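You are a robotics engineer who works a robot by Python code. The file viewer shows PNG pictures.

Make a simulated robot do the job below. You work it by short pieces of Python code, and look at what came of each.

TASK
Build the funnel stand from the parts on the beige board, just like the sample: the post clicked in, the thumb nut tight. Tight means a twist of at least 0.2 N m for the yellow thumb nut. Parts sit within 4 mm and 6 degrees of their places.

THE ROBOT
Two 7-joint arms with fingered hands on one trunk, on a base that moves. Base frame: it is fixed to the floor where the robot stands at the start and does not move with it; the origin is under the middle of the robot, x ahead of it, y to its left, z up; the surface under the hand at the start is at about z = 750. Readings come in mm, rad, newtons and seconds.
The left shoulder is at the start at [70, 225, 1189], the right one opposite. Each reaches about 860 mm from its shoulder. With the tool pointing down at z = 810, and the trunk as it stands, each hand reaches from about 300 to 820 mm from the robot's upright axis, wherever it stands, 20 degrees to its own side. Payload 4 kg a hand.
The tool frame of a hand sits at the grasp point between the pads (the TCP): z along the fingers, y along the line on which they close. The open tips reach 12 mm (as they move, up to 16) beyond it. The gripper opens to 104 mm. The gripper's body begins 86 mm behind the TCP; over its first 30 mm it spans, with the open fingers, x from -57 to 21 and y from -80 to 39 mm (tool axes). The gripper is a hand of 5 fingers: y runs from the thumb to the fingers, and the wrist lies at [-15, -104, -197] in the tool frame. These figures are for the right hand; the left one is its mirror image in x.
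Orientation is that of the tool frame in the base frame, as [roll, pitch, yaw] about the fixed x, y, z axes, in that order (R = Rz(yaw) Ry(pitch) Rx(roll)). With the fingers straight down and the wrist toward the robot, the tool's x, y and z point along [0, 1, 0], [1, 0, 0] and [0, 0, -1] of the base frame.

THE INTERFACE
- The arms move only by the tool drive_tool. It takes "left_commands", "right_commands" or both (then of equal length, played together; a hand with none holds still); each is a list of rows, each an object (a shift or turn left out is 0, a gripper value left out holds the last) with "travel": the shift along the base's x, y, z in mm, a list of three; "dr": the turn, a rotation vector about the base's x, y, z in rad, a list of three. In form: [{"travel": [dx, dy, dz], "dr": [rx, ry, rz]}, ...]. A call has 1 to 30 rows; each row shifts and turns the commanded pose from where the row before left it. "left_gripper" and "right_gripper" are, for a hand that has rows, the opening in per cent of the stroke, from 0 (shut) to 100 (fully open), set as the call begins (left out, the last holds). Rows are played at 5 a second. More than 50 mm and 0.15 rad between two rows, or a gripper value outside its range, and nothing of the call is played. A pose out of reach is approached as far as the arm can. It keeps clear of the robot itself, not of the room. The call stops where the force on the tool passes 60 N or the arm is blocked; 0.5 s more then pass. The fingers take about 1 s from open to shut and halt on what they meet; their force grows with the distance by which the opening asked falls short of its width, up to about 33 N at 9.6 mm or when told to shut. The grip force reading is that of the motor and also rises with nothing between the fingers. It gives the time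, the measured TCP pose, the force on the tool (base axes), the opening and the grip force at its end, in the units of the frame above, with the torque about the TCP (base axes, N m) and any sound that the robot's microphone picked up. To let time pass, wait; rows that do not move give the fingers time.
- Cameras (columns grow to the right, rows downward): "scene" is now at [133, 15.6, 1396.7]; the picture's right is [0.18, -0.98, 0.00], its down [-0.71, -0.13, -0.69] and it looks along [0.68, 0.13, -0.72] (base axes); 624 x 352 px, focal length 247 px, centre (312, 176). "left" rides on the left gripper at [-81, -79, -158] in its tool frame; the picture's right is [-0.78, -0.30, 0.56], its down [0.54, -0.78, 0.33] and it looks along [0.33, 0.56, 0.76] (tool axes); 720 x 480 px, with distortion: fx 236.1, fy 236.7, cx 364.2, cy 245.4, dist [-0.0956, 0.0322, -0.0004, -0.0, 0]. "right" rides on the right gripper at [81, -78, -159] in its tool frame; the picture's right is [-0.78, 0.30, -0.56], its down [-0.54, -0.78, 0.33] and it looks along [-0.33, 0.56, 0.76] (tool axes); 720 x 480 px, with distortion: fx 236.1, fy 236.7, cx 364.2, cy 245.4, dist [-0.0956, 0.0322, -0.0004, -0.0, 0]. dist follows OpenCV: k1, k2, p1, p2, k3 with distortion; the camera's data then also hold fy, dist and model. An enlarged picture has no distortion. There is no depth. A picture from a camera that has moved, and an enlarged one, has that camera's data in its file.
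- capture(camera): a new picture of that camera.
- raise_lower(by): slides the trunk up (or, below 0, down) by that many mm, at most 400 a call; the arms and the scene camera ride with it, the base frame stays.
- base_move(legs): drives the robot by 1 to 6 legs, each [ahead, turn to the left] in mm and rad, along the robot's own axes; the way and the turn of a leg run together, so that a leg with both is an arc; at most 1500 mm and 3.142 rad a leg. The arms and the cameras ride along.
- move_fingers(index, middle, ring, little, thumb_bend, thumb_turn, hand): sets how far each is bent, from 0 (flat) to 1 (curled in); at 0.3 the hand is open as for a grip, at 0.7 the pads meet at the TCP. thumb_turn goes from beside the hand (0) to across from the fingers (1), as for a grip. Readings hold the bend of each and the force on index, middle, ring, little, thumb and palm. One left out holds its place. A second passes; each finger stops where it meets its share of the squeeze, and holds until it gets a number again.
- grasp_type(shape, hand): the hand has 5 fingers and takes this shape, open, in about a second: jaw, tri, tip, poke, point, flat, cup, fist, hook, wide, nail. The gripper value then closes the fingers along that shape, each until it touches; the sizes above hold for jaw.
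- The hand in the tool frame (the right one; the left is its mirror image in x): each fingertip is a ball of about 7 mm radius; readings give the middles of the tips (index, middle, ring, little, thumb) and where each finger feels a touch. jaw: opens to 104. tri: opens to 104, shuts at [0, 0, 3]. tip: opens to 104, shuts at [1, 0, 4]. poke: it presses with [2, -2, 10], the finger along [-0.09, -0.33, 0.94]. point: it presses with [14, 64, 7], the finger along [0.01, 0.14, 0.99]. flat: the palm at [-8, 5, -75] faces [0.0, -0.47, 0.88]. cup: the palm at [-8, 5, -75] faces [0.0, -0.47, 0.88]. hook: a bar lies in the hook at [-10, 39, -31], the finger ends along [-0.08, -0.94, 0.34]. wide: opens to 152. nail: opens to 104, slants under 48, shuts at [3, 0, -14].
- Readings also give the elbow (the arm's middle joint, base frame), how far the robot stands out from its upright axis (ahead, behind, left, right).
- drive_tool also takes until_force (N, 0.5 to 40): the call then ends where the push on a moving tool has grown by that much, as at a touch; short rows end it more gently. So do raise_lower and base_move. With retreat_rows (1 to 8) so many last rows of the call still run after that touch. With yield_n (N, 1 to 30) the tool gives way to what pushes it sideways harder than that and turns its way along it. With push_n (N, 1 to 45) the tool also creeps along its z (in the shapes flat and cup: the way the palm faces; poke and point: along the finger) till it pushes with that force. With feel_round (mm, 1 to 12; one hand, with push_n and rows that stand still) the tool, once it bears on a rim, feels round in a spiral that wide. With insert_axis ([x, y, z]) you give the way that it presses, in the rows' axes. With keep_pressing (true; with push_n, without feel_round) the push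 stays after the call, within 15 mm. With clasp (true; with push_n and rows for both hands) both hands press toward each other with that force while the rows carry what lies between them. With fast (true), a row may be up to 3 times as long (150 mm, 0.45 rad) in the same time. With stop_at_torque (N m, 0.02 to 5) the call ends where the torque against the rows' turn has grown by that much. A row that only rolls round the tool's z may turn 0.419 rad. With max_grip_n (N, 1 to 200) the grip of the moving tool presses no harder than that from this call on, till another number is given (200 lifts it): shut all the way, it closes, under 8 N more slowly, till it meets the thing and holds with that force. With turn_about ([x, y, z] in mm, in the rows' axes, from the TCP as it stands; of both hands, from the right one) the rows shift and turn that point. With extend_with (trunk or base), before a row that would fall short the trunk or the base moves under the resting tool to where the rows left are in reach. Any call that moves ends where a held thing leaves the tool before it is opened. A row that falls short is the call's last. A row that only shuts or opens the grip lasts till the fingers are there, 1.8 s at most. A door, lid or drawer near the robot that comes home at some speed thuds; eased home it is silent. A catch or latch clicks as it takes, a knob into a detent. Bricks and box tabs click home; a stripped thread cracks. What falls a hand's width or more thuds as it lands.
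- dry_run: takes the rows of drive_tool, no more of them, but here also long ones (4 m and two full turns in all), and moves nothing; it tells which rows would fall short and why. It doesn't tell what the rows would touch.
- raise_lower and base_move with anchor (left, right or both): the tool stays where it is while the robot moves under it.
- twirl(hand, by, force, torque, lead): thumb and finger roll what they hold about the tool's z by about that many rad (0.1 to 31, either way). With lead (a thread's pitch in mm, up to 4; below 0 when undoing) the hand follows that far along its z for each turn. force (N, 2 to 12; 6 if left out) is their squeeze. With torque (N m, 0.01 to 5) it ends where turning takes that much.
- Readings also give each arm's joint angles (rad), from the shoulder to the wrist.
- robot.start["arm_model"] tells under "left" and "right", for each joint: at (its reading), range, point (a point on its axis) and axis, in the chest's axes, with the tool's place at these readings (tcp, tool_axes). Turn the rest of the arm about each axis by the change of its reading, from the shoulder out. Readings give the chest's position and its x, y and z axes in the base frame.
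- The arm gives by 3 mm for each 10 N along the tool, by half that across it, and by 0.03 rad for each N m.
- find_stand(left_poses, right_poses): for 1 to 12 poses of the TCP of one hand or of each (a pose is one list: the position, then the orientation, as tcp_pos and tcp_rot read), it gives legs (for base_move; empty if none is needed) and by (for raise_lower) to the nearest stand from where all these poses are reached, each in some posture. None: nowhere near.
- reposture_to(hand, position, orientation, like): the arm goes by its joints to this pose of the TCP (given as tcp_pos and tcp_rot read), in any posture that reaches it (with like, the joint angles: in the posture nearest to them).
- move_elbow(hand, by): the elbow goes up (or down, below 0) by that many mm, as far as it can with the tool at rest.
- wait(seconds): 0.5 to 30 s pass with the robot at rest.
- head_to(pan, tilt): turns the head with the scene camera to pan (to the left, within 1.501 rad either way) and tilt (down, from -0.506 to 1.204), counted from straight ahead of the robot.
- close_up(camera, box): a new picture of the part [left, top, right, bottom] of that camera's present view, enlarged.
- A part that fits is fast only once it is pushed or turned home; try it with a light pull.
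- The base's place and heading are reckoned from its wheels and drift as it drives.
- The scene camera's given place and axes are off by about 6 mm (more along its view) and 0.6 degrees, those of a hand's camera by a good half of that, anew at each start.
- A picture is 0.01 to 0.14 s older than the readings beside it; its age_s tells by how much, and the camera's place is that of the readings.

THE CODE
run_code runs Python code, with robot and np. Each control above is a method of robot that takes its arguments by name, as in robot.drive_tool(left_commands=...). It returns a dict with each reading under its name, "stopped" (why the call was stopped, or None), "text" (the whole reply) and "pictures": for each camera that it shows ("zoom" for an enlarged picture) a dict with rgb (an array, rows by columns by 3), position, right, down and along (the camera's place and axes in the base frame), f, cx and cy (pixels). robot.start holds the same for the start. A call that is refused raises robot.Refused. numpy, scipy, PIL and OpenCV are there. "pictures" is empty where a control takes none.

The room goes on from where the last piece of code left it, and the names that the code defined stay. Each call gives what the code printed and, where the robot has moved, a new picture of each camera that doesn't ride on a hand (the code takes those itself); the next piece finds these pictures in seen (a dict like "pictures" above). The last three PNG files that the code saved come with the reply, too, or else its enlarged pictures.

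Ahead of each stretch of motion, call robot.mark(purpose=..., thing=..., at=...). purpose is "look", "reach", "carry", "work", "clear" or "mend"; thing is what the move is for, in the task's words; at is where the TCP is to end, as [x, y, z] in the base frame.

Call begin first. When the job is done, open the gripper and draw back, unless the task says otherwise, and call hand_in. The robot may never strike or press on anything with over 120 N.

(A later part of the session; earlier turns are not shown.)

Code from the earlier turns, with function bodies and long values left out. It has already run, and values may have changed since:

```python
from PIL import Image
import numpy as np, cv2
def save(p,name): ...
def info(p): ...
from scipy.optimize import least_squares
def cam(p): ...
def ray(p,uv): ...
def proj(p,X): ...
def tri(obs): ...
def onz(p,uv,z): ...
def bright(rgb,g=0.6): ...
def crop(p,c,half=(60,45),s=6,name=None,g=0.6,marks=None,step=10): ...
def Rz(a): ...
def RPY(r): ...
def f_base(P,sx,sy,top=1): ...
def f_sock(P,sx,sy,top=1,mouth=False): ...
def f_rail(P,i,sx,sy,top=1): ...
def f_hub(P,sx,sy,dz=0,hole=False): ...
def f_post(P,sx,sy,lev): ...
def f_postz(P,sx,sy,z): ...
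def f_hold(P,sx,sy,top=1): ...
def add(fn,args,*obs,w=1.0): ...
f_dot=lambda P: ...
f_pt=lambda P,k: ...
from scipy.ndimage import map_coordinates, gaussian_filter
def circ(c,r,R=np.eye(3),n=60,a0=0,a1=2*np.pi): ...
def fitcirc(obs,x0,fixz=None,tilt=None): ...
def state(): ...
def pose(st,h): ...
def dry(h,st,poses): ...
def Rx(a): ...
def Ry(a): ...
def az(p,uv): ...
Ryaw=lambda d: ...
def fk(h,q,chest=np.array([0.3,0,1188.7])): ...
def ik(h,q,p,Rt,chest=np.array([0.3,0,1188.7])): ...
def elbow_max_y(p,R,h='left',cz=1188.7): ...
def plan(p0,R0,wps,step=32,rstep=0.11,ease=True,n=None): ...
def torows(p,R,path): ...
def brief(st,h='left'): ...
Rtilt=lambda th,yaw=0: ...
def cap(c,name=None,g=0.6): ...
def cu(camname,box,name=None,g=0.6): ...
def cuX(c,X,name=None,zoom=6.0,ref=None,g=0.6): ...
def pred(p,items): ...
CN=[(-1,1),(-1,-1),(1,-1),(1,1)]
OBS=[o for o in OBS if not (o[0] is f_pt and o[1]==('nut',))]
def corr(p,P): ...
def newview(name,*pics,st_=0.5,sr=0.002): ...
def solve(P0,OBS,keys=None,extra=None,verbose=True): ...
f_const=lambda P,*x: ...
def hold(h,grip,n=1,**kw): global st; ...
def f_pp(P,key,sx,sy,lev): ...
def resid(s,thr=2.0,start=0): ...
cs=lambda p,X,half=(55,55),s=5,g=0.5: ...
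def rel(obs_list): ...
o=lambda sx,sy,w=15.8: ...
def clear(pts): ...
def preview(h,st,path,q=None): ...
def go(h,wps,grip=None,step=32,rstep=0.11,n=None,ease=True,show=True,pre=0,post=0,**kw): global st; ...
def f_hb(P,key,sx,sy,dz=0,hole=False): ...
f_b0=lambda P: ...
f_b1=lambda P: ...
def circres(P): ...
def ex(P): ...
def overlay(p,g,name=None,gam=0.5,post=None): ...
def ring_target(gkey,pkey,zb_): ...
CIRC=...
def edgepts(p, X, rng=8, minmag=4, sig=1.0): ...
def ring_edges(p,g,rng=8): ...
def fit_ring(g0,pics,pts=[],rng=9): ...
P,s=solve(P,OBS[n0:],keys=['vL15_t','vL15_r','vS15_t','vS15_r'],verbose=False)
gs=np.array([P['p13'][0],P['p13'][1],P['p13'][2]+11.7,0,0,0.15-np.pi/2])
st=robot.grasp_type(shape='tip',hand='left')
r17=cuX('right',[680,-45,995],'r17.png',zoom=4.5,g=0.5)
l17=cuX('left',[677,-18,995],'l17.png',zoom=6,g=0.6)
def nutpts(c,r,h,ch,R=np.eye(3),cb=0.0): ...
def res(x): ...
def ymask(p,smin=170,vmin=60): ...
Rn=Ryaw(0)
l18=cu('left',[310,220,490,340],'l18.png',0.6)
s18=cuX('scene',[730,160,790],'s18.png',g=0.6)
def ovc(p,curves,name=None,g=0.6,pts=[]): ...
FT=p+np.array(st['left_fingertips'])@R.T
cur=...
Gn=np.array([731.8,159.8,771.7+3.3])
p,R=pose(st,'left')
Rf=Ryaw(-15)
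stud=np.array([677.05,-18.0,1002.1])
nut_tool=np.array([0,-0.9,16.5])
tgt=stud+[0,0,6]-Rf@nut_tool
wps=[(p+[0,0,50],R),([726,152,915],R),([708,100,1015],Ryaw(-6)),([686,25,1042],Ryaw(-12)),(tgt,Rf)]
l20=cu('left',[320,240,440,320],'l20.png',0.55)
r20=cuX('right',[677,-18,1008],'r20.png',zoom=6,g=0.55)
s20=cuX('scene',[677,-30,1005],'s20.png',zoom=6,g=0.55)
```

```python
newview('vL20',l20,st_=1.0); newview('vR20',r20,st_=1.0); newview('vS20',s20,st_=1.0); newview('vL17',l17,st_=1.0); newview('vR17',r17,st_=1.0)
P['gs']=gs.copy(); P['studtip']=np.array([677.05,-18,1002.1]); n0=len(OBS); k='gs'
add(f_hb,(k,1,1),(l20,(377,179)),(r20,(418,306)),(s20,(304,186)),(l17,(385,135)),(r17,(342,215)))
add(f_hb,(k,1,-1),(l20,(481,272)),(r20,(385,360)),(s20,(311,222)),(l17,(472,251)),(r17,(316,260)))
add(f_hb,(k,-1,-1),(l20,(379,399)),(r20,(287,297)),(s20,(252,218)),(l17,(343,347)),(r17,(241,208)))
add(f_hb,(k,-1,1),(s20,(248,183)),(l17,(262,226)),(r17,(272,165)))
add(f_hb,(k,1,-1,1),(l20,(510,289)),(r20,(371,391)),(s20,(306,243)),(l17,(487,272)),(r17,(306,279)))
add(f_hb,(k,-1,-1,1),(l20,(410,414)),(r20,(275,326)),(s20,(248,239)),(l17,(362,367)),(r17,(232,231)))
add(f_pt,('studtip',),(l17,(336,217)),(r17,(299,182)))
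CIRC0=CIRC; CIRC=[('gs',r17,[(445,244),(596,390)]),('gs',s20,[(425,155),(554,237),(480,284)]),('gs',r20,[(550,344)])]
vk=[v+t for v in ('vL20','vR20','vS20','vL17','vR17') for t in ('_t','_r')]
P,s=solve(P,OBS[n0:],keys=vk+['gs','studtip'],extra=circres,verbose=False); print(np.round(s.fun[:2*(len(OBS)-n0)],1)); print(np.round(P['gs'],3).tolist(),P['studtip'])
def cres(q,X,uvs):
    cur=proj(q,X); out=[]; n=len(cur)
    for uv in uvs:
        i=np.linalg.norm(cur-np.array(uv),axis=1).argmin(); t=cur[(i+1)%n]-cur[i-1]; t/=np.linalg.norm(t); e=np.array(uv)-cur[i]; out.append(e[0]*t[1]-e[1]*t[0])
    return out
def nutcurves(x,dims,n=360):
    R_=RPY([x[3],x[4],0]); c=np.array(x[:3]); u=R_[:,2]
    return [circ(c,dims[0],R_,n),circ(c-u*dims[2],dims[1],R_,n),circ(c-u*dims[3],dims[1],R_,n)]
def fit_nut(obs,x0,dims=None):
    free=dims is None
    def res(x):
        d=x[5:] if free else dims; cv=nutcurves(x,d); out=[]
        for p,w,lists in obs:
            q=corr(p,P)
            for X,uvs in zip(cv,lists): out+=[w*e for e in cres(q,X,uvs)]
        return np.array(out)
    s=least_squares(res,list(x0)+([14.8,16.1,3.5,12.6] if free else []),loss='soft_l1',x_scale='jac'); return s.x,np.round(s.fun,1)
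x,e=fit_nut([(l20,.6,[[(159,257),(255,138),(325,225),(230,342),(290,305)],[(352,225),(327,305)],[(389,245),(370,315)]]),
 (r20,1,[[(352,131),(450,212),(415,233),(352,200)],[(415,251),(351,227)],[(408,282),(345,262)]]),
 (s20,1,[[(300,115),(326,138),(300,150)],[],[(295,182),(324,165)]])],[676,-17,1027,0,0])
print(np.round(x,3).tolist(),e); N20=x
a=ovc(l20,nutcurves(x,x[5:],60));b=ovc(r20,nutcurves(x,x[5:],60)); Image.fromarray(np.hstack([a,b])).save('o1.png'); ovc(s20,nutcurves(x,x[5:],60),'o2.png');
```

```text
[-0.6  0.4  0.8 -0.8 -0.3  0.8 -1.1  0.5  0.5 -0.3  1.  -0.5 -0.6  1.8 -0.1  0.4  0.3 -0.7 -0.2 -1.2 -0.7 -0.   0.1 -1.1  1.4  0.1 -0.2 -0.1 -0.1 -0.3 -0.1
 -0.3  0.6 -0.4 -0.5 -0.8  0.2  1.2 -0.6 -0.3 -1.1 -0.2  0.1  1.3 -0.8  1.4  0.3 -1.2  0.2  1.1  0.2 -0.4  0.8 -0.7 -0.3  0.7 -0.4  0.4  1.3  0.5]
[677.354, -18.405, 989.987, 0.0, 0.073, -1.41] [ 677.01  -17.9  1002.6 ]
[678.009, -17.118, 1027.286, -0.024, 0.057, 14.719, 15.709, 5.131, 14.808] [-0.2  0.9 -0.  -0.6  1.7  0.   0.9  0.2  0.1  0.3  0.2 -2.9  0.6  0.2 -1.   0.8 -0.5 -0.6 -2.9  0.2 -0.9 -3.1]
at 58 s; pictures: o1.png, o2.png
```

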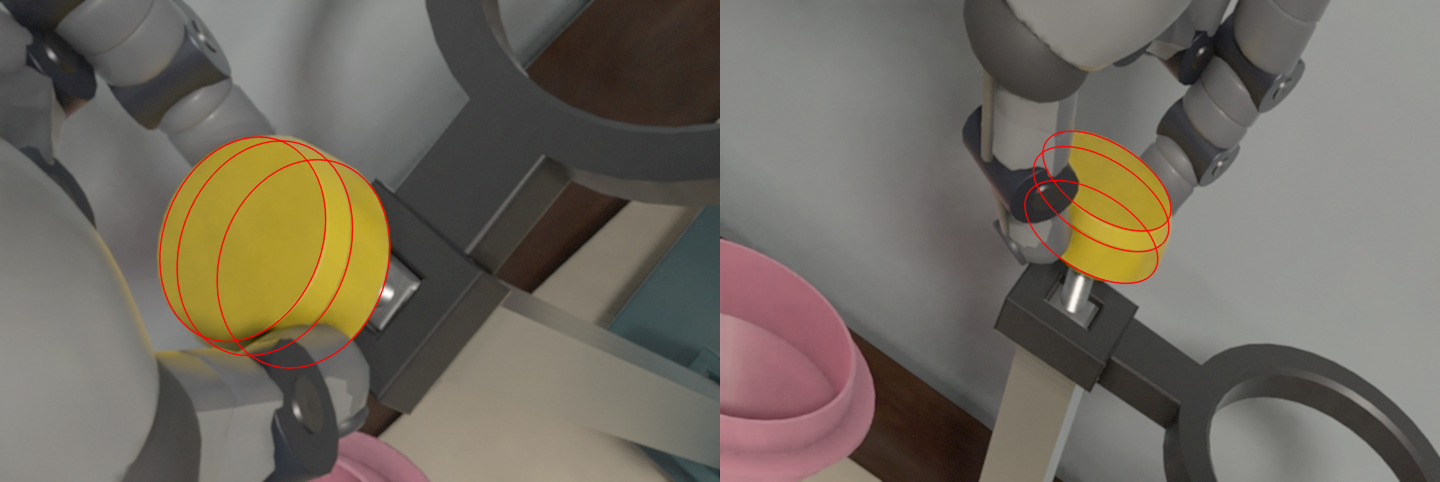

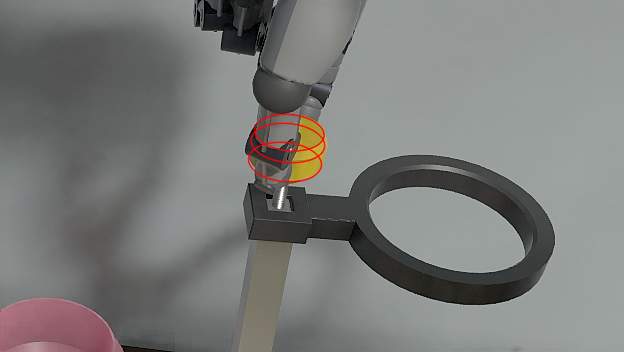

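```python
def ycontour(p,thr=0.5):
    a=p['rgb'].astype(float); Y=(np.minimum(a[...,0],a[...,1])-a[...,2]); Y=gaussian_filter(Y,0.7)
    t=thr*np.percentile(Y[Y>40],30); up=cv2.resize(Y,None,fx=4,fy=4,interpolation=cv2.INTER_LINEAR)
    cs_,_=cv2.findContours((up>t).astype(np.uint8),cv2.RETR_EXTERNAL,cv2.CHAIN_APPROX_NONE); c=max(cs_,key=cv2.contourArea)[:,0].astype(float)
    return (c+0.5)/4-0.5
def hullres(q,X,pts):
    from scipy.spatial import ConvexHull
    h=ConvexHull(proj(q,X)); return (pts@h.equations[:,:2].T+h.equations[:,2]).max(1)
cl=ycontour(l20); cl=cl[(cl[:,1]<318)&(cl[:,0]>150)][::40]
cr=ycontour(r20); cr=cr[cr[:,0]>362][::30]
cs2=ycontour(s20); cs2=cs2[cs2[:,0]>304][::14]
def fit_nut2(sil,inner,x0,dims=None):
    free=dims is None
    def res(x):
        d=x[5:] if free else dims; cv=nutcurves(x,d,180); out=[]
        for p,w,pts in sil: out+=list(w*hullres(corr(p,P),np.vstack(cv),pts))
        for p,w,i,uvs in inner: out+=[w*e for e in cres(corr(p,P),cv[i],uvs)]
        return np.array(out)
    s=least_squares(res,list(x0[:5])+([14.7,15.8,5,14.8] if free else []),loss='soft_l1',x_scale='jac')
    return s.x,np.round(s.fun,1),np.sqrt(np.diag(np.linalg.pinv(s.jac.T@s.jac)))
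def inner_edges(p,X,sel,rng=4):
    e=edgepts(p,X,rng,minmag=0.8); return [uv for uv in e if uv is not None and sel(uv)]
cv=nutcurves(N20,N20[5:],60)
inn=[(l20,.5,0,inner_edges(l20,cv[0],lambda u:u[0]>295 and u[1]<295 and u[1]>165)),(l20,.5,1,inner_edges(l20,cv[1],lambda u:u[0]>333 and u[1]<300 and u[1]>185)),
     (r20,.7,0,inner_edges(r20,cv[0],lambda u:362<u[0]<438 and u[1]>205)),(r20,.7,1,inner_edges(r20,cv[1],lambda u:362<u[0]<435 and u[1]>230))]
x,e,sd=fit_nut2([(l20,.5,cl),(r20,.7,cr),(s20,.8,cs2)],inn,N20); print(np.round(x,3).tolist(),np.round(sd,3).tolist()); print(e); N20=x
a=ovc(l20,nutcurves(x,x[5:],60));b=ovc(r20,nutcurves(x,x[5:],60)); Image.fromarray(np.hstack([a[100:400,120:440],b[60:360,240:560]])).resize((1280,600)).save('o1.png')
u=RPY([x[3],x[4],0])[:,2]; print('nut bottom',x[:3]-18.4*u-P['studtip'])
```

```text
[678.172, -17.08, 1027.176, -0.012, 0.044, 14.706, 15.998, 4.109, 14.513] [0.171, 0.128, 0.208, 0.009, 0.009, 0.115, 0.116, 0.183, 0.184]
[-0.1 -0.3 -0.2 -0.1 -0.2  0.1  0.1 -0.1  0.1  0.2  0.3  0.4  0.3  0.4  0.4  0.5  0.2  0.3  0.2  0.1  0.  -0.5 -0.1 -0.2 -0.7 -0.1 -0.2  0.  -0.  -0.1 -0.2
 -0.2 -0.1 -0.1 -0.2 -0.3 -0.3 -0.7 -0.3 -0.2 -0.3 -0.1 -0.2 -0.6 -0.6 -0.2 -0.1  1.2  1.3  1.1  0.4  0.1 -0.1 -0.1 -0.2 -0.2 -0.2 -0.1  0.4  0.4  0.6  0.2
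 -0.  -0.2 -0.1  0.  -0.2 -0.4 -0.2 -0.2 -0.2 -0.3 -0.4 -0.3 -0.3 -0.3 -0.4 -0.4 -0.3 -0.5 -0.4 -0.3 -0.3 -0.   0.1  0.5  0.8  1.   1.3  1.2  1.3  1.4  1.2
  1.3  1.2  1.1  1.   0.8  0.8  0.9  0.8  0.7  0.5  0.4  0.2  0.1  0.3  0.1  0.3  0.5  0.3  0.1  0.3  0.3  0.6  0.2  0.2 -0.   0.  -0.   0.3  0.2  0.3  0.2
  0.2 -0.3 -0.2 -0.4 -0.2 -0.5 -0.5 -0.3 -0.5 -0.  -0.2 -0.5 -0.4  0.2  0.2  0.2  0.  -0.1 -0.1 -0.2 -0.3 -0.3 -0.4 -0.  -0.2]
nut bottom [0.34 0.59 6.2 ]
at 58 s; pictures: o1.png
```

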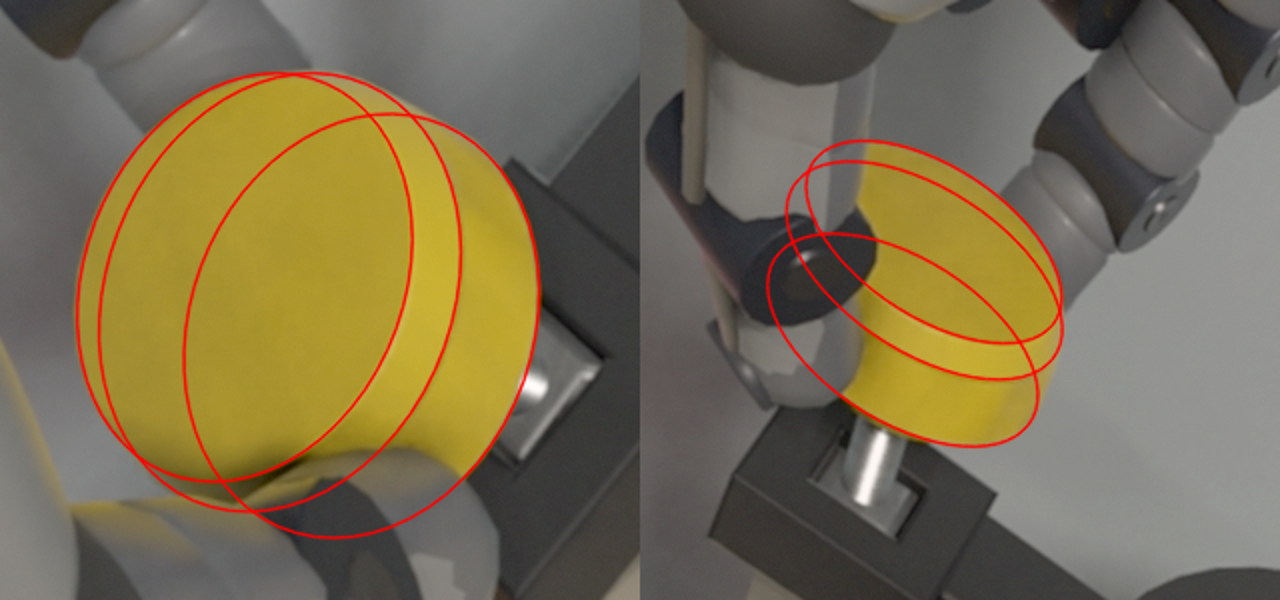

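```python
p,R=pose(st,'left'); z20=p[2]
Rn_=RPY([N20[3],N20[4],0]); nb=N20[:3]-18.4*Rn_[:,2]; dR=Rn_.T
a=P['studtip']+[0,0,3]+dR@(p-nb); print(p,a)
rows=torows(p,R,[(a,dR@R)])+[{'travel':[0,0,-1.5]}]*2+[{'travel':[0,0,-2]}]*7
st=robot.drive_tool(left_commands=rows,until_force=3.0); brief(st); print('went',z20-st['left_tcp_pos'][2])
def nutlook(tag):
    l=cu('left',[320,240,440,320],None); r=cuX('right',[677,-18,1008],None); s=cuX('scene',[677,-30,1005],None)
    l['view']='vL20'; r['view']='vR20'; s['view']='vS20'
    Image.fromarray(np.hstack([bright(l['rgb'],.55)[60:430,100:560],bright(r['rgb'],.55)[60:430,200:560],cv2.resize(bright(s['rgb'],.55)[90:275,200:380],None,fx=2,fy=2,interpolation=cv2.INTER_CUBIC)])).save(tag+'.png')
    return l,r,s
l21,r21,s21=nutlook('n21')
```

```text
[ 675.7  -17.2 1024.2] [ 674.68  -17.98 1020.91]
t 60.4 stopped stopped in row 10 (left hand): the force on the tool changed by as much as was asked; the commanded pose now lies on the row's line, as far along as the tool got
  tcp_pos [676.0, -18.0, 1009.0]
  tcp_rot [3.104, -0.017, 1.31]
  force [1.7, 0.8, 1.1]
  ft_torque [-0.01, 0.02, 0.03]
  gripper_width 26.1
  gripper_force 11.9
  finger forces [11.3, 0.0, 0.0, 0.0, 10.7, 0.0]
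  fingertips [[-1.4, 19.3, 3.8], [9.2, -2.3, -58.4], [24.7, -4.1, -64.5], [36.5, -6.1, -71.4], [1.1, -19.6, 3.2]]
  joint angles [1.653, 0.222, -1.663, 1.264, 1.131, -1.072, 0.92]
  elbow [395.3, 279.2, 1215.4]
  out [718.0, 270.0, 348.0, 549.0] chest [0.8, 0.2, 1189.6] base [-0.1, 1.5, -0.003]
  >> left joints allow a turn about the tool's z of: [1.396, -1.396]
  >> stopped in row 10 (left hand): the force on the tool changed by as much as was asked; the commanded pose now lies on the row's line, as far along as the tool got
went 15.200000000000045
at 60 s; pictures: scene, n21.png
```

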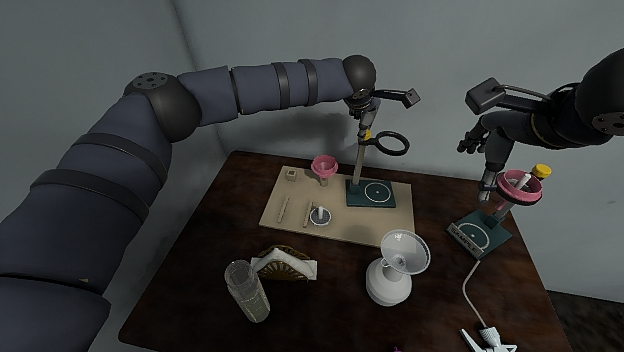

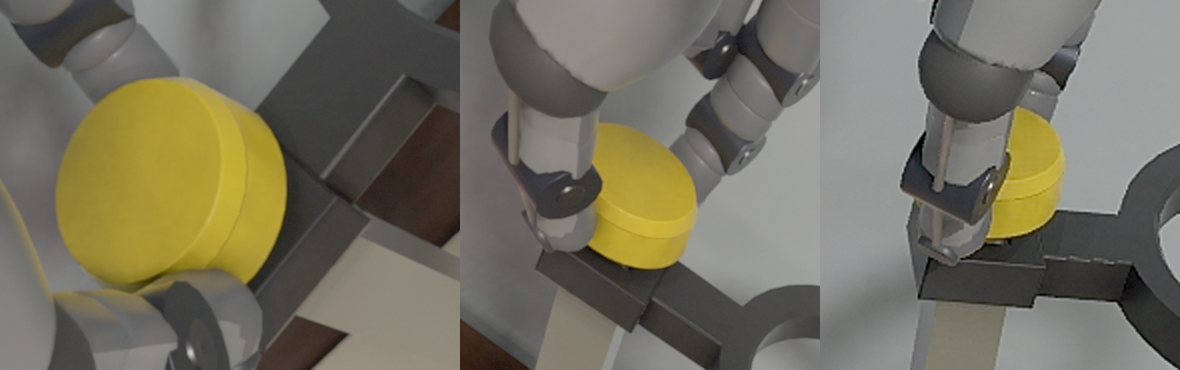

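```python
DIMS=N20[5:].copy()
def view_on_hub(p,obs,name):
    newview(name,p,st_=1.0); global P
    O=[(f_hb,('gs',)+a,p,np.array(uv,float),1.0) for a,uv in obs]
    P,_=solve(P,O,keys=[name+'_t',name+'_r'],verbose=False)
def nutfit(r,s,x0,rx=362,sx=304,l=None):
    cr=ycontour(r); cr=cr[cr[:,0]>rx][::30]; c2=ycontour(s); c2=c2[c2[:,0]>sx][::14]
    sil=[(r,.7,cr),(s,.8,c2)]
    if l is not None:
        cl=ycontour(l); cl=cl[(cl[:,1]<318)&(cl[:,0]>150)][::40]; sil.append((l,.3,cl))
    x,e,sd=fit_nut2(sil,[],x0,DIMS); return x,np.abs(e).mean(),sd
x,e,sd=nutfit(r21,s21,[677,-18,1012,0,0],rx=350,sx=301,l=l21); print(np.round(x,3).tolist(),e,sd); N21=x
a=ovc(r21,nutcurves(x,DIMS,60)+[np.array([f_hb(P,'gs',*c) for c in CN])]);b=ovc(s21,nutcurves(x,DIMS,60)+[np.array([f_hb(P,'gs',*c) for c in CN])])
Image.fromarray(np.hstack([a[130:430,220:520],cv2.resize(b[110:260,210:360],None,fx=2,fy=2,interpolation=cv2.INTER_CUBIC)])).resize((1200,600)).save('o1.png')
```

```text
[676.873, -17.777, 1012.924, -0.068, 0.026] 0.814 [0.38 0.23 0.35 0.02 0.02]
at 60 s; pictures: o1.png
```

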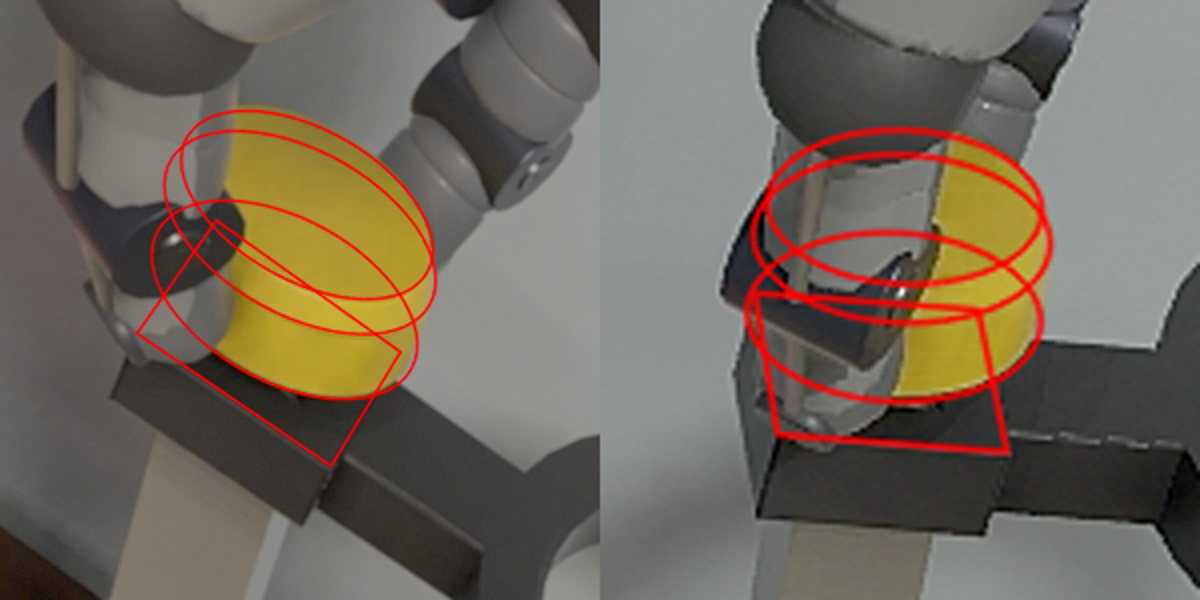

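```python
p,R=pose(st,'left')
robot.mark(purpose='work',thing='thumb nut',at=(p-[0,0,4.5]).tolist())
st=robot.twirl(hand='left',by=12.6,lead=1.0,torque=0.1,force=6); brief(st)
l22,r22,s22=nutlook('n22')
x,e,sd=nutfit(r22,s22,N21,rx=350,sx=301); print(np.round(x,3).tolist(),e,sd)
```

```text
t 100.3 stopped None
  tcp_pos [675.1, -17.8, 1006.0]
  tcp_rot [3.104, -0.017, 1.31]
  force [1.0, 0.1, 0.1]
  ft_torque [-0.01, -0.03, 0.0]
  gripper_width 35.0
  gripper_force 0.1
  finger forces [0.0, 0.0, 0.0, 0.0, 0.0, 0.0]
  fingertips [[-1.3, 23.5, 4.7], [7.9, -2.9, -51.1], [25.8, -6.3, -59.1], [36.5, -6.1, -66.4], [1.6, -24.7, 2.9]]
  joint angles [1.649, 0.222, -1.665, 1.264, 1.126, -1.07, 0.923]
  elbow [395.0, 277.7, 1212.9]
  out [722.0, 270.0, 347.0, 549.0] chest [1.0, -0.0, 1189.7] base [-0.1, 1.5, -0.003]
  >> fingers rolled: 12.566
  >> strokes: 20
[677.092, -17.693, 1010.907, -0.031, 0.041] 0.21538461538461534 [0.47 0.21 0.41 0.02 0.02]
at 100 s; pictures: scene, n22.png
```

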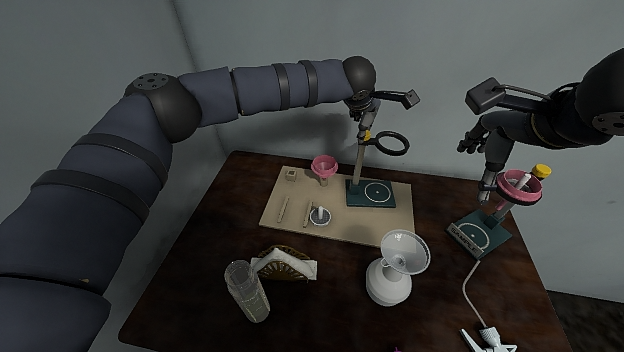

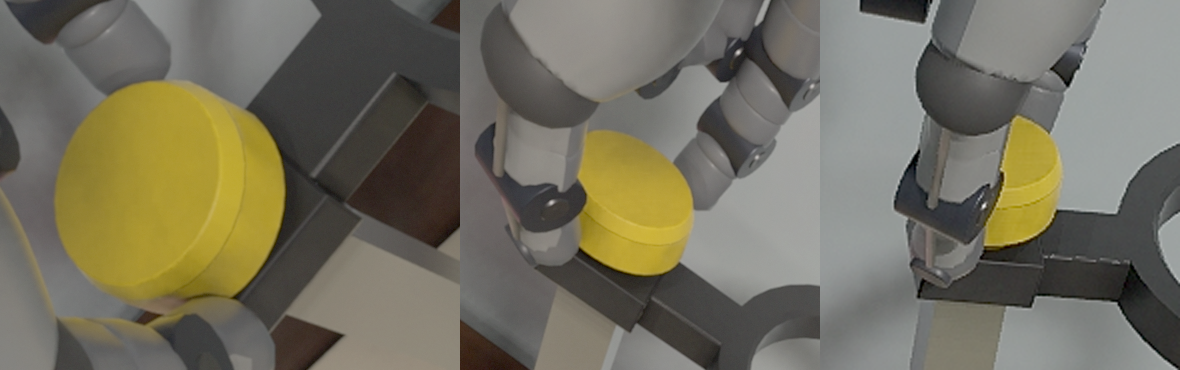

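```python
st=robot.twirl(hand='left',by=18.8,lead=1.0,torque=0.1,force=6); brief(st)
l23,r23,s23=nutlook('n23')
x,e,sd=nutfit(r23,s23,x,rx=350,sx=301); print(np.round(x,3).tolist(),e,sd)
```

```text
t 144.5 stopped the twist at the wrist rose to the torque asked for
  tcp_pos [677.3, -19.1, 1003.8]
  tcp_rot [3.116, -0.035, 0.948]
  force [0.1, 0.4, -0.4]
  ft_torque [0.0, -0.04, 0.02]
  gripper_width 35.9
  gripper_force 0.0
  finger forces [0.1, 0.1, 0.1, 0.1, 0.0, 0.1]
  fingertips [[0.1, 26.5, 4.2], [8.0, -4.5, -48.4], [25.4, -7.0, -56.5], [36.3, -7.9, -62.1], [0.5, -26.8, 3.1]]
  joint angles [1.59, 0.26, -1.574, 1.201, 1.314, -0.956, 0.393]
  elbow [393.3, 290.8, 1198.1]
  out [729.0, 270.0, 358.0, 549.0] chest [0.9, -0.0, 1189.7] base [-0.1, 1.5, -0.003]
  >> fingers rolled: 9.477
  >> strokes: 15
  >> stopped: the twist at the wrist rose to the torque asked for
[678.627, -16.014, 1009.974, -0.008, 0.037] 0.2104166666666667 [0.49 0.23 0.41 0.02 0.02]
at 145 s; pictures: scene, n23.png
```

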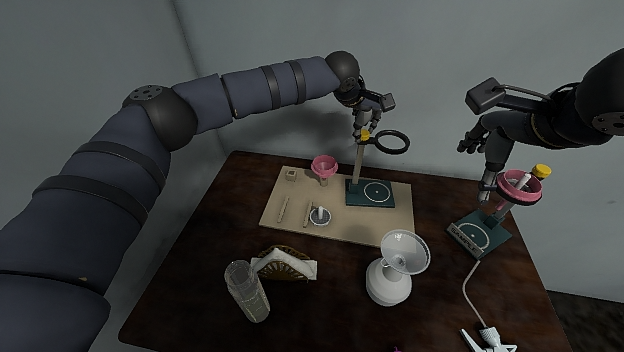

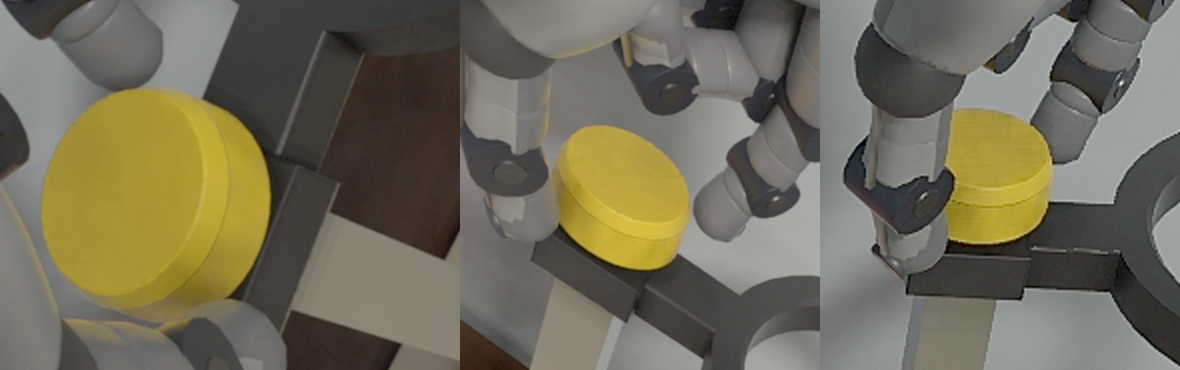

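```python
def standlook(tag):
    sb_=cuX('scene',[683,-70,790],None); rb_=cuX('right',[683,-70,790],None,zoom=5); st_=cuX('scene',[680,-55,995],None); rt_=cuX('right',[680,-55,995],None,zoom=4.5)
    for p,v in ((sb_,'vS20'),(st_,'vS20'),(rb_,'vR20'),(rt_,'vR20')): p['view']=v
    cb=[np.array([f_base(P,*c) for c in CN]),np.array([f_sock(P,*c) for c in CN]),circ(f_dot(P),3)]
    a=ovc(sb_,cb,g=.5); b=ovc(rb_,cb,g=.5)
    gl=P['gs'].copy(); gl[3:5]=0; gl[2]=989.4
    c=overlay(st_,gl); d=overlay(rt_,gl)
    Image.fromarray(np.hstack([a,b[65:417]])).save(tag+'a.png'); Image.fromarray(np.hstack([c,d[65:417]])).save(tag+'b.png')
    return sb_,rb_,st_,rt_
sb23,rb23,st23,rt23=standlook('k23')
g,e,f=fit_ring(P['gs'],[st23,rt23],[],rng=9); print(np.round(g,3).tolist(),e)
```

```text
[676.18, -15.935, 990.43, 0.016, -0.003, -1.445] 0.2129904602405181
at 145 s; pictures: k23a.png, k23b.png
```

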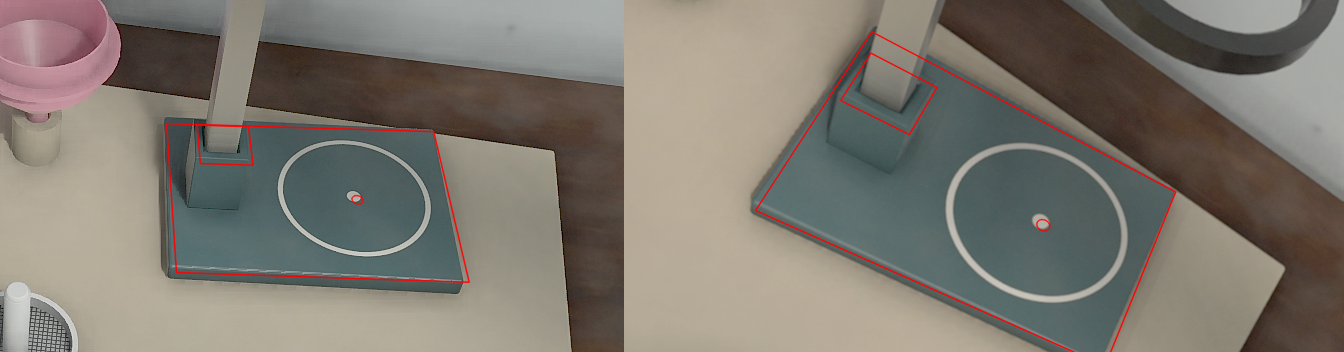

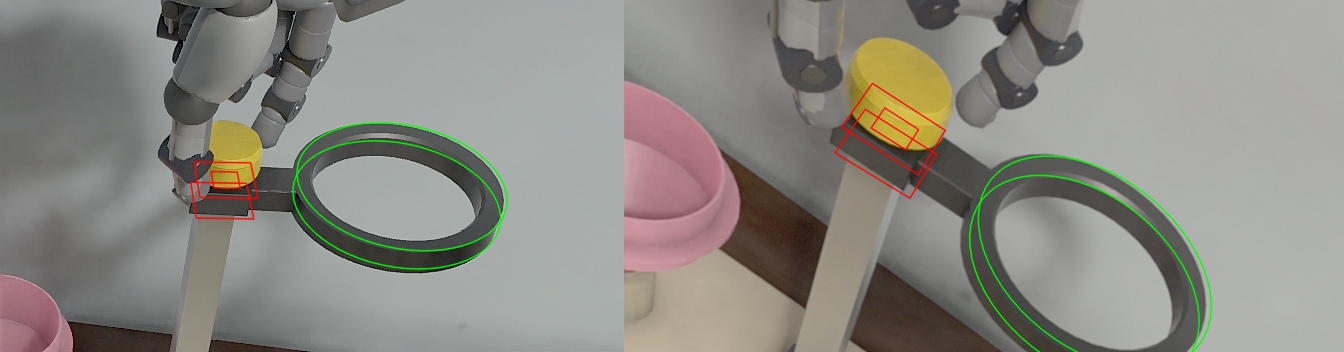

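```python
pr,Rr_=pose(st,'right')
Rp=Ryaw(20); press=np.array([662,-122,772+11.])
wr=[([555,-180,965],Ryaw(12)),([635,-142,850],Rp),(press+[0,0,10],Rp)]
pl=plan(pr,Rr_,wr,step=36); print(len(pl))
q=preview('right',st,pl)
for pp,RR in pl: print(np.round(pp+RR@[81,-78,-159]),end=' ')
print(dry('right',st,wr+[(press,Rp)])['text'])
pL,RL=pose(st,'left'); print(dry('left',st,[(pL,Rz(-0.5)@RL),(pL,Rz(-0.9)@RL)])['text'])
```

```text
13
[ 477. -194. 1096.] elb [ 284. -476. 1159.] wr [ 373. -210. 1293.] q [ 1.38  0.91 -0.96  2.22  1.13 -1.77  1.1 ] clr [415, 266] err 0.0
[ 489. -193. 1074.] elb [ 280. -478. 1148.] wr [ 386. -213. 1271.] q [ 1.32  0.92 -0.98  2.2   1.08 -1.69  1.05] clr [415, 251] err 0.0
[ 506. -191. 1045.] elb [ 277. -478. 1135.] wr [ 404. -215. 1242.] q [ 1.26  0.92 -1.02  2.16  1.02 -1.59  0.98] clr [415, 230] err 0.0
[ 523. -187. 1016.] elb [ 276. -475. 1122.] wr [ 422. -217. 1213.] q [ 1.21  0.91 -1.05  2.11  0.96 -1.49  0.92] clr [413, 207] err 0.0
[ 541. -183.  988.] elb [ 277. -470. 1110.] wr [ 440. -217. 1185.] q [ 1.16  0.89 -1.08  2.04  0.92 -1.4   0.86] clr [403, 184] err 0.0
[ 558. -179.  960.] elb [ 281. -463. 1098.] wr [ 460. -216. 1157.] q [ 1.12  0.86 -1.11  1.96  0.88 -1.32  0.8 ] clr [396, 162] err 0.0
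[ 577. -173.  933.] elb [ 287. -453. 1087.] wr [ 480. -214. 1130.] q [ 1.09  0.82 -1.14  1.86  0.86 -1.23  0.74] clr [390, 142] err 0.0
[ 597. -164.  907.] elb [ 295. -440. 1077.] wr [ 501. -209. 1104.] q [ 1.07  0.76 -1.16  1.76  0.85 -1.15  0.66] clr [385, 123] err 0.0
[ 616. -153.  881.] elb [ 305. -423. 1066.] wr [ 522. -202. 1078.] q [ 1.06  0.7  -1.19  1.64  0.84 -1.08  0.6 ] clr [381, 106] err 0.0
[ 633. -143.  854.] elb [ 313. -405. 1056.] wr [ 540. -193. 1051.] q [ 1.04  0.63 -1.21  1.53  0.83 -1.01  0.55] clr [376, 90] err 0.0
[ 648. -133.  825.] elb [ 320. -386. 1045.] wr [ 555. -183. 1022.] q [ 1.02  0.57 -1.22  1.41  0.81 -0.95  0.53] clr [371, 73] err 0.0
[ 658. -126.  803.] elb [ 325. -370. 1037.] wr [ 565. -176. 1001.] q [ 1.01  0.51 -1.23  1.31  0.79 -0.9   0.51] clr [368, 61] err 0.0
[ 662. -122.  793.] elb [ 327. -362. 1033.] wr [ 569. -172.  990.] q [ 1.    0.49 -1.24  1.27  0.79 -0.87  0.5 ] clr [366, 55] err 0.0
[ 398. -114. 1255.] [ 407. -116. 1233.] [ 421. -117. 1204.] [ 435. -118. 1175.] [ 449. -118. 1147.] [ 465. -117. 1119.] [ 481. -114. 1092.] [ 498. -109. 1066.] [ 516. -102. 1040.] [ 532.  -94. 1013.] [547. -84. 984.] [557. -76. 962.] [561. -73. 952.] every row is in reach
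right fingertips at the last pose, as now bent (base frame): [[714.0, -96.0, 780.0], [721.0, -111.0, 779.0], [727.0, -127.0, 783.0], [730.0, -142.0, 802.0], [607.0, -141.0, 781.0]]
every row is in reach
left fingertips at the last pose, as now bent (base frame): [[679.0, -44.0, 1000.0], [683.0, -13.0, 1052.0], [700.0, -9.0, 1060.0], [711.0, -7.0, 1066.0], [676.0, 8.0, 1000.0]]
at 145 s; pictures: scene
```

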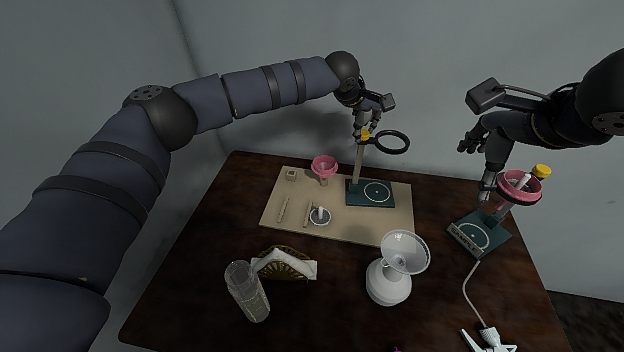

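```python
wr=[([555,-180,965],Ryaw(12)),([635,-142,850],Rp),(press+[0,0,6],Rp)]
rr=torows(pr,Rr_,plan(pr,Rr_,wr,step=36))
lr=[{'travel':[0,0,0]}]*(len(rr)-2)+[{'travel':(RL[:,0]*1.3).tolist()}]*2
robot.mark(purpose='reach',thing='base of the funnel stand',at=press.tolist())
st=robot.drive_tool(right_commands=rr,right_gripper=0,left_commands=lr); brief(st,'right'); print(st['left_tcp_pos'],st['left_force'])
robot.mark(purpose='work',thing='base of the funnel stand',at=press.tolist())
st=robot.drive_tool(right_commands=[{'travel':[0,0,0]}]*7,push_n=18,keep_pressing=True); brief(st,'right')
l24=cu('left',[320,240,440,320],'l24.png'); s24=cuX('scene',[683,-70,800],'s24.png',zoom=4)
```

```text
t 147.8 stopped None
  tcp_pos [662.0, -120.9, 790.3]
  tcp_rot [3.139, -0.001, 1.924]
  force [0.5, -0.3, -0.7]
  ft_torque [0.01, 0.02, -0.01]
  gripper_width 6.7
  gripper_force 0.0
  finger forces [0.0, 0.0, 0.0, 0.0, 0.0, 0.0]
  fingertips [[6.4, 7.0, 5.1], [-11.3, 9.8, 3.8], [-27.8, 9.6, -0.3], [-43.0, 5.8, -12.1], [0.5, -15.1, 2.9]]
  joint angles [0.995, 0.478, -1.239, 1.253, 0.792, -0.859, 0.485]
  elbow [326.9, -359.2, 1030.4]
  out [730.0, 270.0, 359.0, 438.0] chest [0.4, -0.3, 1191.2] base [-0.1, 1.5, -0.003]
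  >> left joints allow a turn about the tool's z of: [0.873, -1.745]
  >> right joints allow a turn about the tool's z of: [1.571, -1.222]
[680.0, -16.4, 1004.1] [-0.2, 0.8, -0.8]
t 149.8 stopped None
  tcp_pos [665.6, -118.6, 781.2]
  tcp_rot [3.124, -0.002, 1.925]
  force [0.3, -0.8, 19.3]
  ft_torque [-0.15, -0.03, 0.01]
  gripper_width 0.0
  gripper_force 33.1
  finger forces [0.0, 0.0, 0.1, 0.1, 0.1, 0.1]
  fingertips [[6.1, -0.7, 2.1], [-8.9, 2.4, 2.0], [-27.4, 3.9, 0.4], [-42.5, 4.9, -11.5], [-1.0, 1.7, 0.4]]
  joint angles [0.981, 0.464, -1.236, 1.22, 0.78, -0.822, 0.476]
  elbow [325.5, -357.0, 1026.2]
  out [728.0, 270.0, 359.0, 434.0] chest [-2.4, -0.1, 1190.4] base [-0.1, 1.5, -0.003]
  >> right joints allow a turn about the tool's z of: [1.571, -1.047]
at 150 s; pictures: scene, l24.png, s24.png
```

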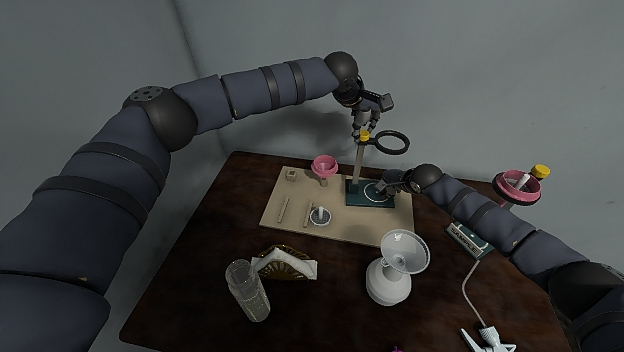

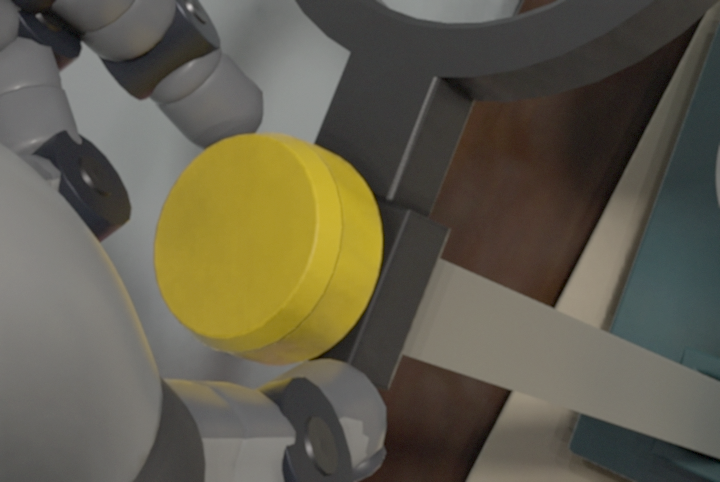

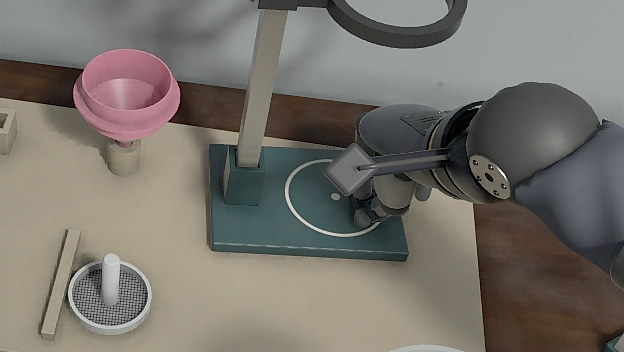

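```python
pL,RL=pose(st,'left')
robot.mark(purpose='work',thing='thumb nut',at=pL.tolist())
hold('left',0,n=4,max_grip_n=28); print(st.get('left_touch'),st['right_force'])
l25=cu('left',[320,240,440,320],'l25.png')
```

```text
t 152.1 stopped None
  tcp_pos [677.2, -16.3, 1003.6]
  tcp_rot [3.114, -0.035, 0.951]
  force [-1.4, 0.7, 0.4]
  ft_torque [0.0, 0.03, 0.08]
  gripper_width 22.3
  gripper_force 28.0
  finger forces [25.2, 0.0, 0.0, 0.1, 27.8, 0.0]
  fingertips [[-1.2, 18.5, 3.9], [8.6, -2.4, -58.9], [24.6, -5.0, -64.7], [36.9, -6.2, -69.4], [-1.0, -19.1, 2.9]]
  joint angles [1.585, 0.258, -1.573, 1.187, 1.316, -0.953, 0.38]
  elbow [392.9, 288.3, 1195.5]
  out [729.0, 270.0, 358.0, 433.0] chest [-2.5, 0.4, 1190.3] base [-0.1, 1.5, -0.003]
  >> left joints allow a turn about the tool's z of: [0.873, -1.745]
[[-1.3, 15.6, 4.5], None, None, None, [-0.3, -15.1, 1.3]] [1.7, 0.4, 16.3]
at 152 s; pictures: scene, l25.png
```

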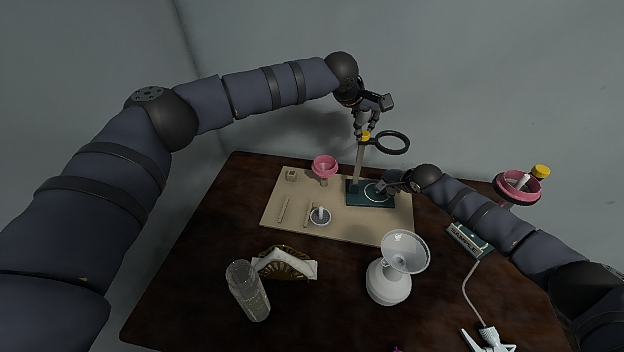

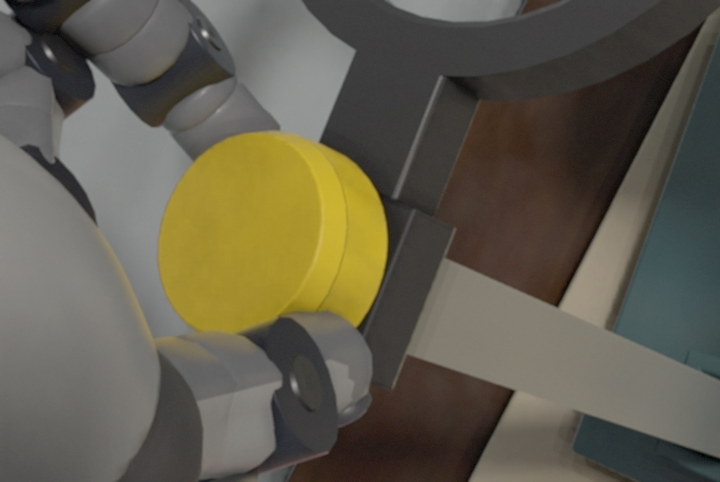

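```python
pL,RL=pose(st,'left')
st=robot.drive_tool(left_commands=[{'dr':[0,0,-0.04]}]*18,stop_at_torque=0.27,turn_about=(RL@np.array([-0.6,-0.3,3.5])).tolist()); brief(st); print(st['right_force'],st['right_tcp_pos'],st.get('left_touch'))
l26=cu('left',[320,240,440,320],'l26.png'); s26=cuX('scene',[683,-70,800],'s26.png',zoom=4)
```

```text
t 157.8 stopped stopped in row 15 (left hand): the torque grew by the amount asked; the commanded pose is now the measured one
  tcp_pos [677.7, -16.7, 1003.4]
  tcp_rot [3.106, -0.034, 0.414]
  force [-0.9, 1.9, 0.3]
  ft_torque [-0.01, -0.01, 0.32]
  gripper_width 22.3
  gripper_force 27.9
  finger forces [27.4, 0.1, 0.0, 0.0, 29.9, 0.0]
  fingertips [[0.2, 18.4, 4.1], [7.5, -2.6, -59.1], [25.1, -3.9, -66.0], [37.2, -5.3, -70.6], [-1.0, -19.1, 2.9]]
  joint angles [1.489, 0.204, -1.361, 0.927, 1.684, -1.058, -0.531]
  elbow [394.6, 269.9, 1167.9]
  out [741.0, 270.0, 349.0, 433.0] chest [-2.6, 0.3, 1190.3] base [-0.1, 1.5, -0.003]
  >> left joints allow a turn about the tool's z of: [0.349, -2.269]
  >> stopped in row 15 (left hand): the torque grew by the amount asked; the commanded pose is now the measured one
[1.4, 1.0, 16.7] [664.5, -119.0, 781.5] [[-1.0, 16.6, 2.8], None, None, None, [0.5, -14.1, 2.2]]
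at 158 s; pictures: scene, l26.png, s26.png
```

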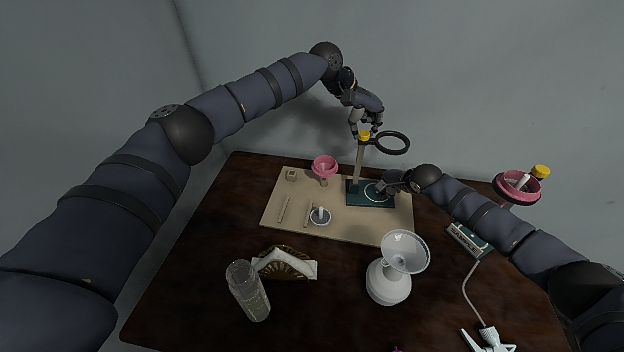

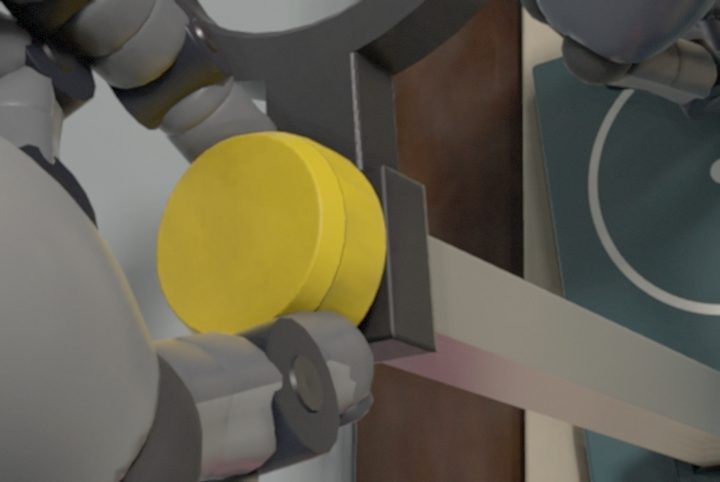

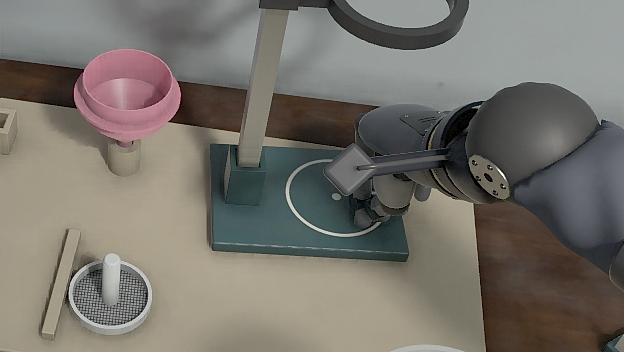

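```python
pL,RL=pose(st,'left'); pr,Rr_=pose(st,'right')
robot.mark(purpose='clear',thing='thumb nut',at=(pL+[0,0,36]).tolist())
Z={'travel':[0,0,0]}
st=robot.drive_tool(left_commands=[Z,{'travel':[0,0,10]},{'travel':[0,0,26]}],left_gripper=55,
                    right_commands=[Z,{'travel':[0,0,20]},{'travel':[-5,-2,22]}],max_grip_n=200)
print(st['stopped'],st['left_tcp_pos'],st['left_force'],st['right_tcp_pos'],st['right_force'])
pL,RL=pose(st,'left'); pr,Rr_=pose(st,'right')
wr=[([592,-162,875],Ryaw(16)),([530,-185,985],Ryaw(10)),([490,-200,1070],Ryaw(6))]
wl=[([688,30,1052],Ryaw(-40)),([700,82,1010],Ryaw(-10))]
pr_=plan(pr,Rr_,wr,step=36); pl_=plan(pL,RL,wl,n=len(pr_))
q=preview('right',st,pr_); q=preview('left',st,pl_)
```

```text
None [679.0, -14.8, 1039.7] [0.4, 0.1, -0.2] [657.8, -122.8, 811.4] [-0.1, -1.2, -0.7]
[ 649. -129.  818.] elb [ 320. -380. 1040.] wr [ 556. -179. 1015.] q [ 1.    0.55 -1.21  1.39  0.79 -0.94  0.53] clr [367, 66] err 0.0
[ 630. -141.  834.] elb [ 309. -400. 1045.] wr [ 536. -189. 1031.] q [ 0.99  0.62 -1.2   1.51  0.77 -0.99  0.59] clr [366, 73] err 0.0
[ 607. -154.  857.] elb [ 296. -423. 1053.] wr [ 512. -200. 1054.] q [ 0.99  0.7  -1.18  1.66  0.77 -1.06  0.65] clr [368, 84] err 0.0
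[ 587. -164.  882.] elb [ 286. -440. 1063.] wr [ 490. -207. 1079.] q [ 1.    0.77 -1.16  1.78  0.77 -1.14  0.71] clr [370, 99] err 0.0
[ 569. -171.  910.] elb [ 279. -453. 1075.] wr [ 471. -211. 1108.] q [ 1.02  0.82 -1.13  1.88  0.8  -1.22  0.77] clr [375, 120] err 0.0
[ 552. -177.  941.] elb [ 274. -463. 1087.] wr [ 453. -214. 1139.] q [ 1.06  0.86 -1.1   1.98  0.83 -1.3   0.82] clr [384, 145] err 0.0
[ 536. -183.  973.] elb [ 271. -471. 1100.] wr [ 436. -217. 1170.] q [ 1.1   0.9  -1.07  2.05  0.88 -1.38  0.86] clr [395, 171] err 0.0
[ 521. -189. 1004.] elb [ 269. -477. 1113.] wr [ 420. -220. 1201.] q [ 1.15  0.92 -1.03  2.12  0.94 -1.47  0.9 ] clr [408, 198] err 0.0
[ 506. -194. 1035.] elb [ 268. -481. 1127.] wr [ 404. -223. 1232.] q [ 1.2   0.94 -0.99  2.17  1.01 -1.55  0.93] clr [415, 224] err 0.0
[ 495. -198. 1059.] elb [ 268. -484. 1138.] wr [ 393. -225. 1256.] q [ 1.25  0.95 -0.96  2.19  1.06 -1.61  0.95] clr [415, 244] err 0.0
[ 490. -200. 1070.] elb [ 269. -484. 1143.] wr [ 388. -226. 1267.] q [ 1.27  0.96 -0.94  2.2   1.09 -1.64  0.96] clr [415, 252] err 0.0
[ 680.  -11. 1042.] elb [ 397.  278. 1188.] wr [ 641.   92. 1237.] q [ 1.55  0.22 -1.34  0.95  1.68 -1.11 -0.47] clr [163, 316] err 0.0
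[ 681.   -4. 1047.] elb [ 396.  286. 1192.] wr [ 637.   96. 1242.] q [ 1.56  0.24 -1.36  0.98  1.65 -1.1  -0.36] clr [167, 322] err 0.0
[ 683.    6. 1050.] elb [ 394.  295. 1197.] wr [ 631.  101. 1246.] q [ 1.58  0.27 -1.39  1.03  1.6  -1.09 -0.21] clr [171, 329] err 0.0
[ 685.   17. 1052.] elb [ 392.  304. 1202.] wr [ 625.  105. 1248.] q [ 1.6   0.3  -1.42  1.07  1.56 -1.07 -0.07] clr [176, 334] err 0.0
[ 687.   27. 1052.] elb [ 389.  312. 1206.] wr [ 619.  108. 1249.] q [ 1.61  0.32 -1.45  1.12  1.5  -1.07  0.07] clr [179, 337] err 0.0
[ 690.   38. 1051.] elb [ 387.  320. 1210.] wr [ 613.  110. 1248.] q [ 1.62  0.35 -1.48  1.16  1.44 -1.06  0.22] clr [182, 338] err 0.0
[ 692.   48. 1046.] elb [ 385.  326. 1212.] wr [ 608.  112. 1243.] q [ 1.63  0.37 -1.51  1.19  1.38 -1.06  0.36] clr [184, 336] err 0.0
[ 695.   59. 1037.] elb [ 384.  331. 1212.] wr [ 605.  113. 1234.] q [ 1.63  0.38 -1.54  1.22  1.31 -1.07  0.51] clr [185, 330] err 0.0
[ 697.   70. 1025.] elb [ 383.  334. 1209.] wr [ 602.  114. 1223.] q [ 1.63  0.39 -1.57  1.24  1.24 -1.07  0.65] clr [184, 323] err 0.0
[ 699.   78. 1015.] elb [ 382.  336. 1207.] wr [ 600.  115. 1212.] q [ 1.62  0.4  -1.59  1.26  1.19 -1.08  0.75] clr [183, 316] err 0.0
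[ 700.   82. 1010.] elb [ 382.  336. 1205.] wr [ 600.  115. 1207.] q [ 1.62  0.4  -1.6   1.26  1.17 -1.09  0.79] clr [183, 312] err 0.0
at 161 s; pictures: scene
```

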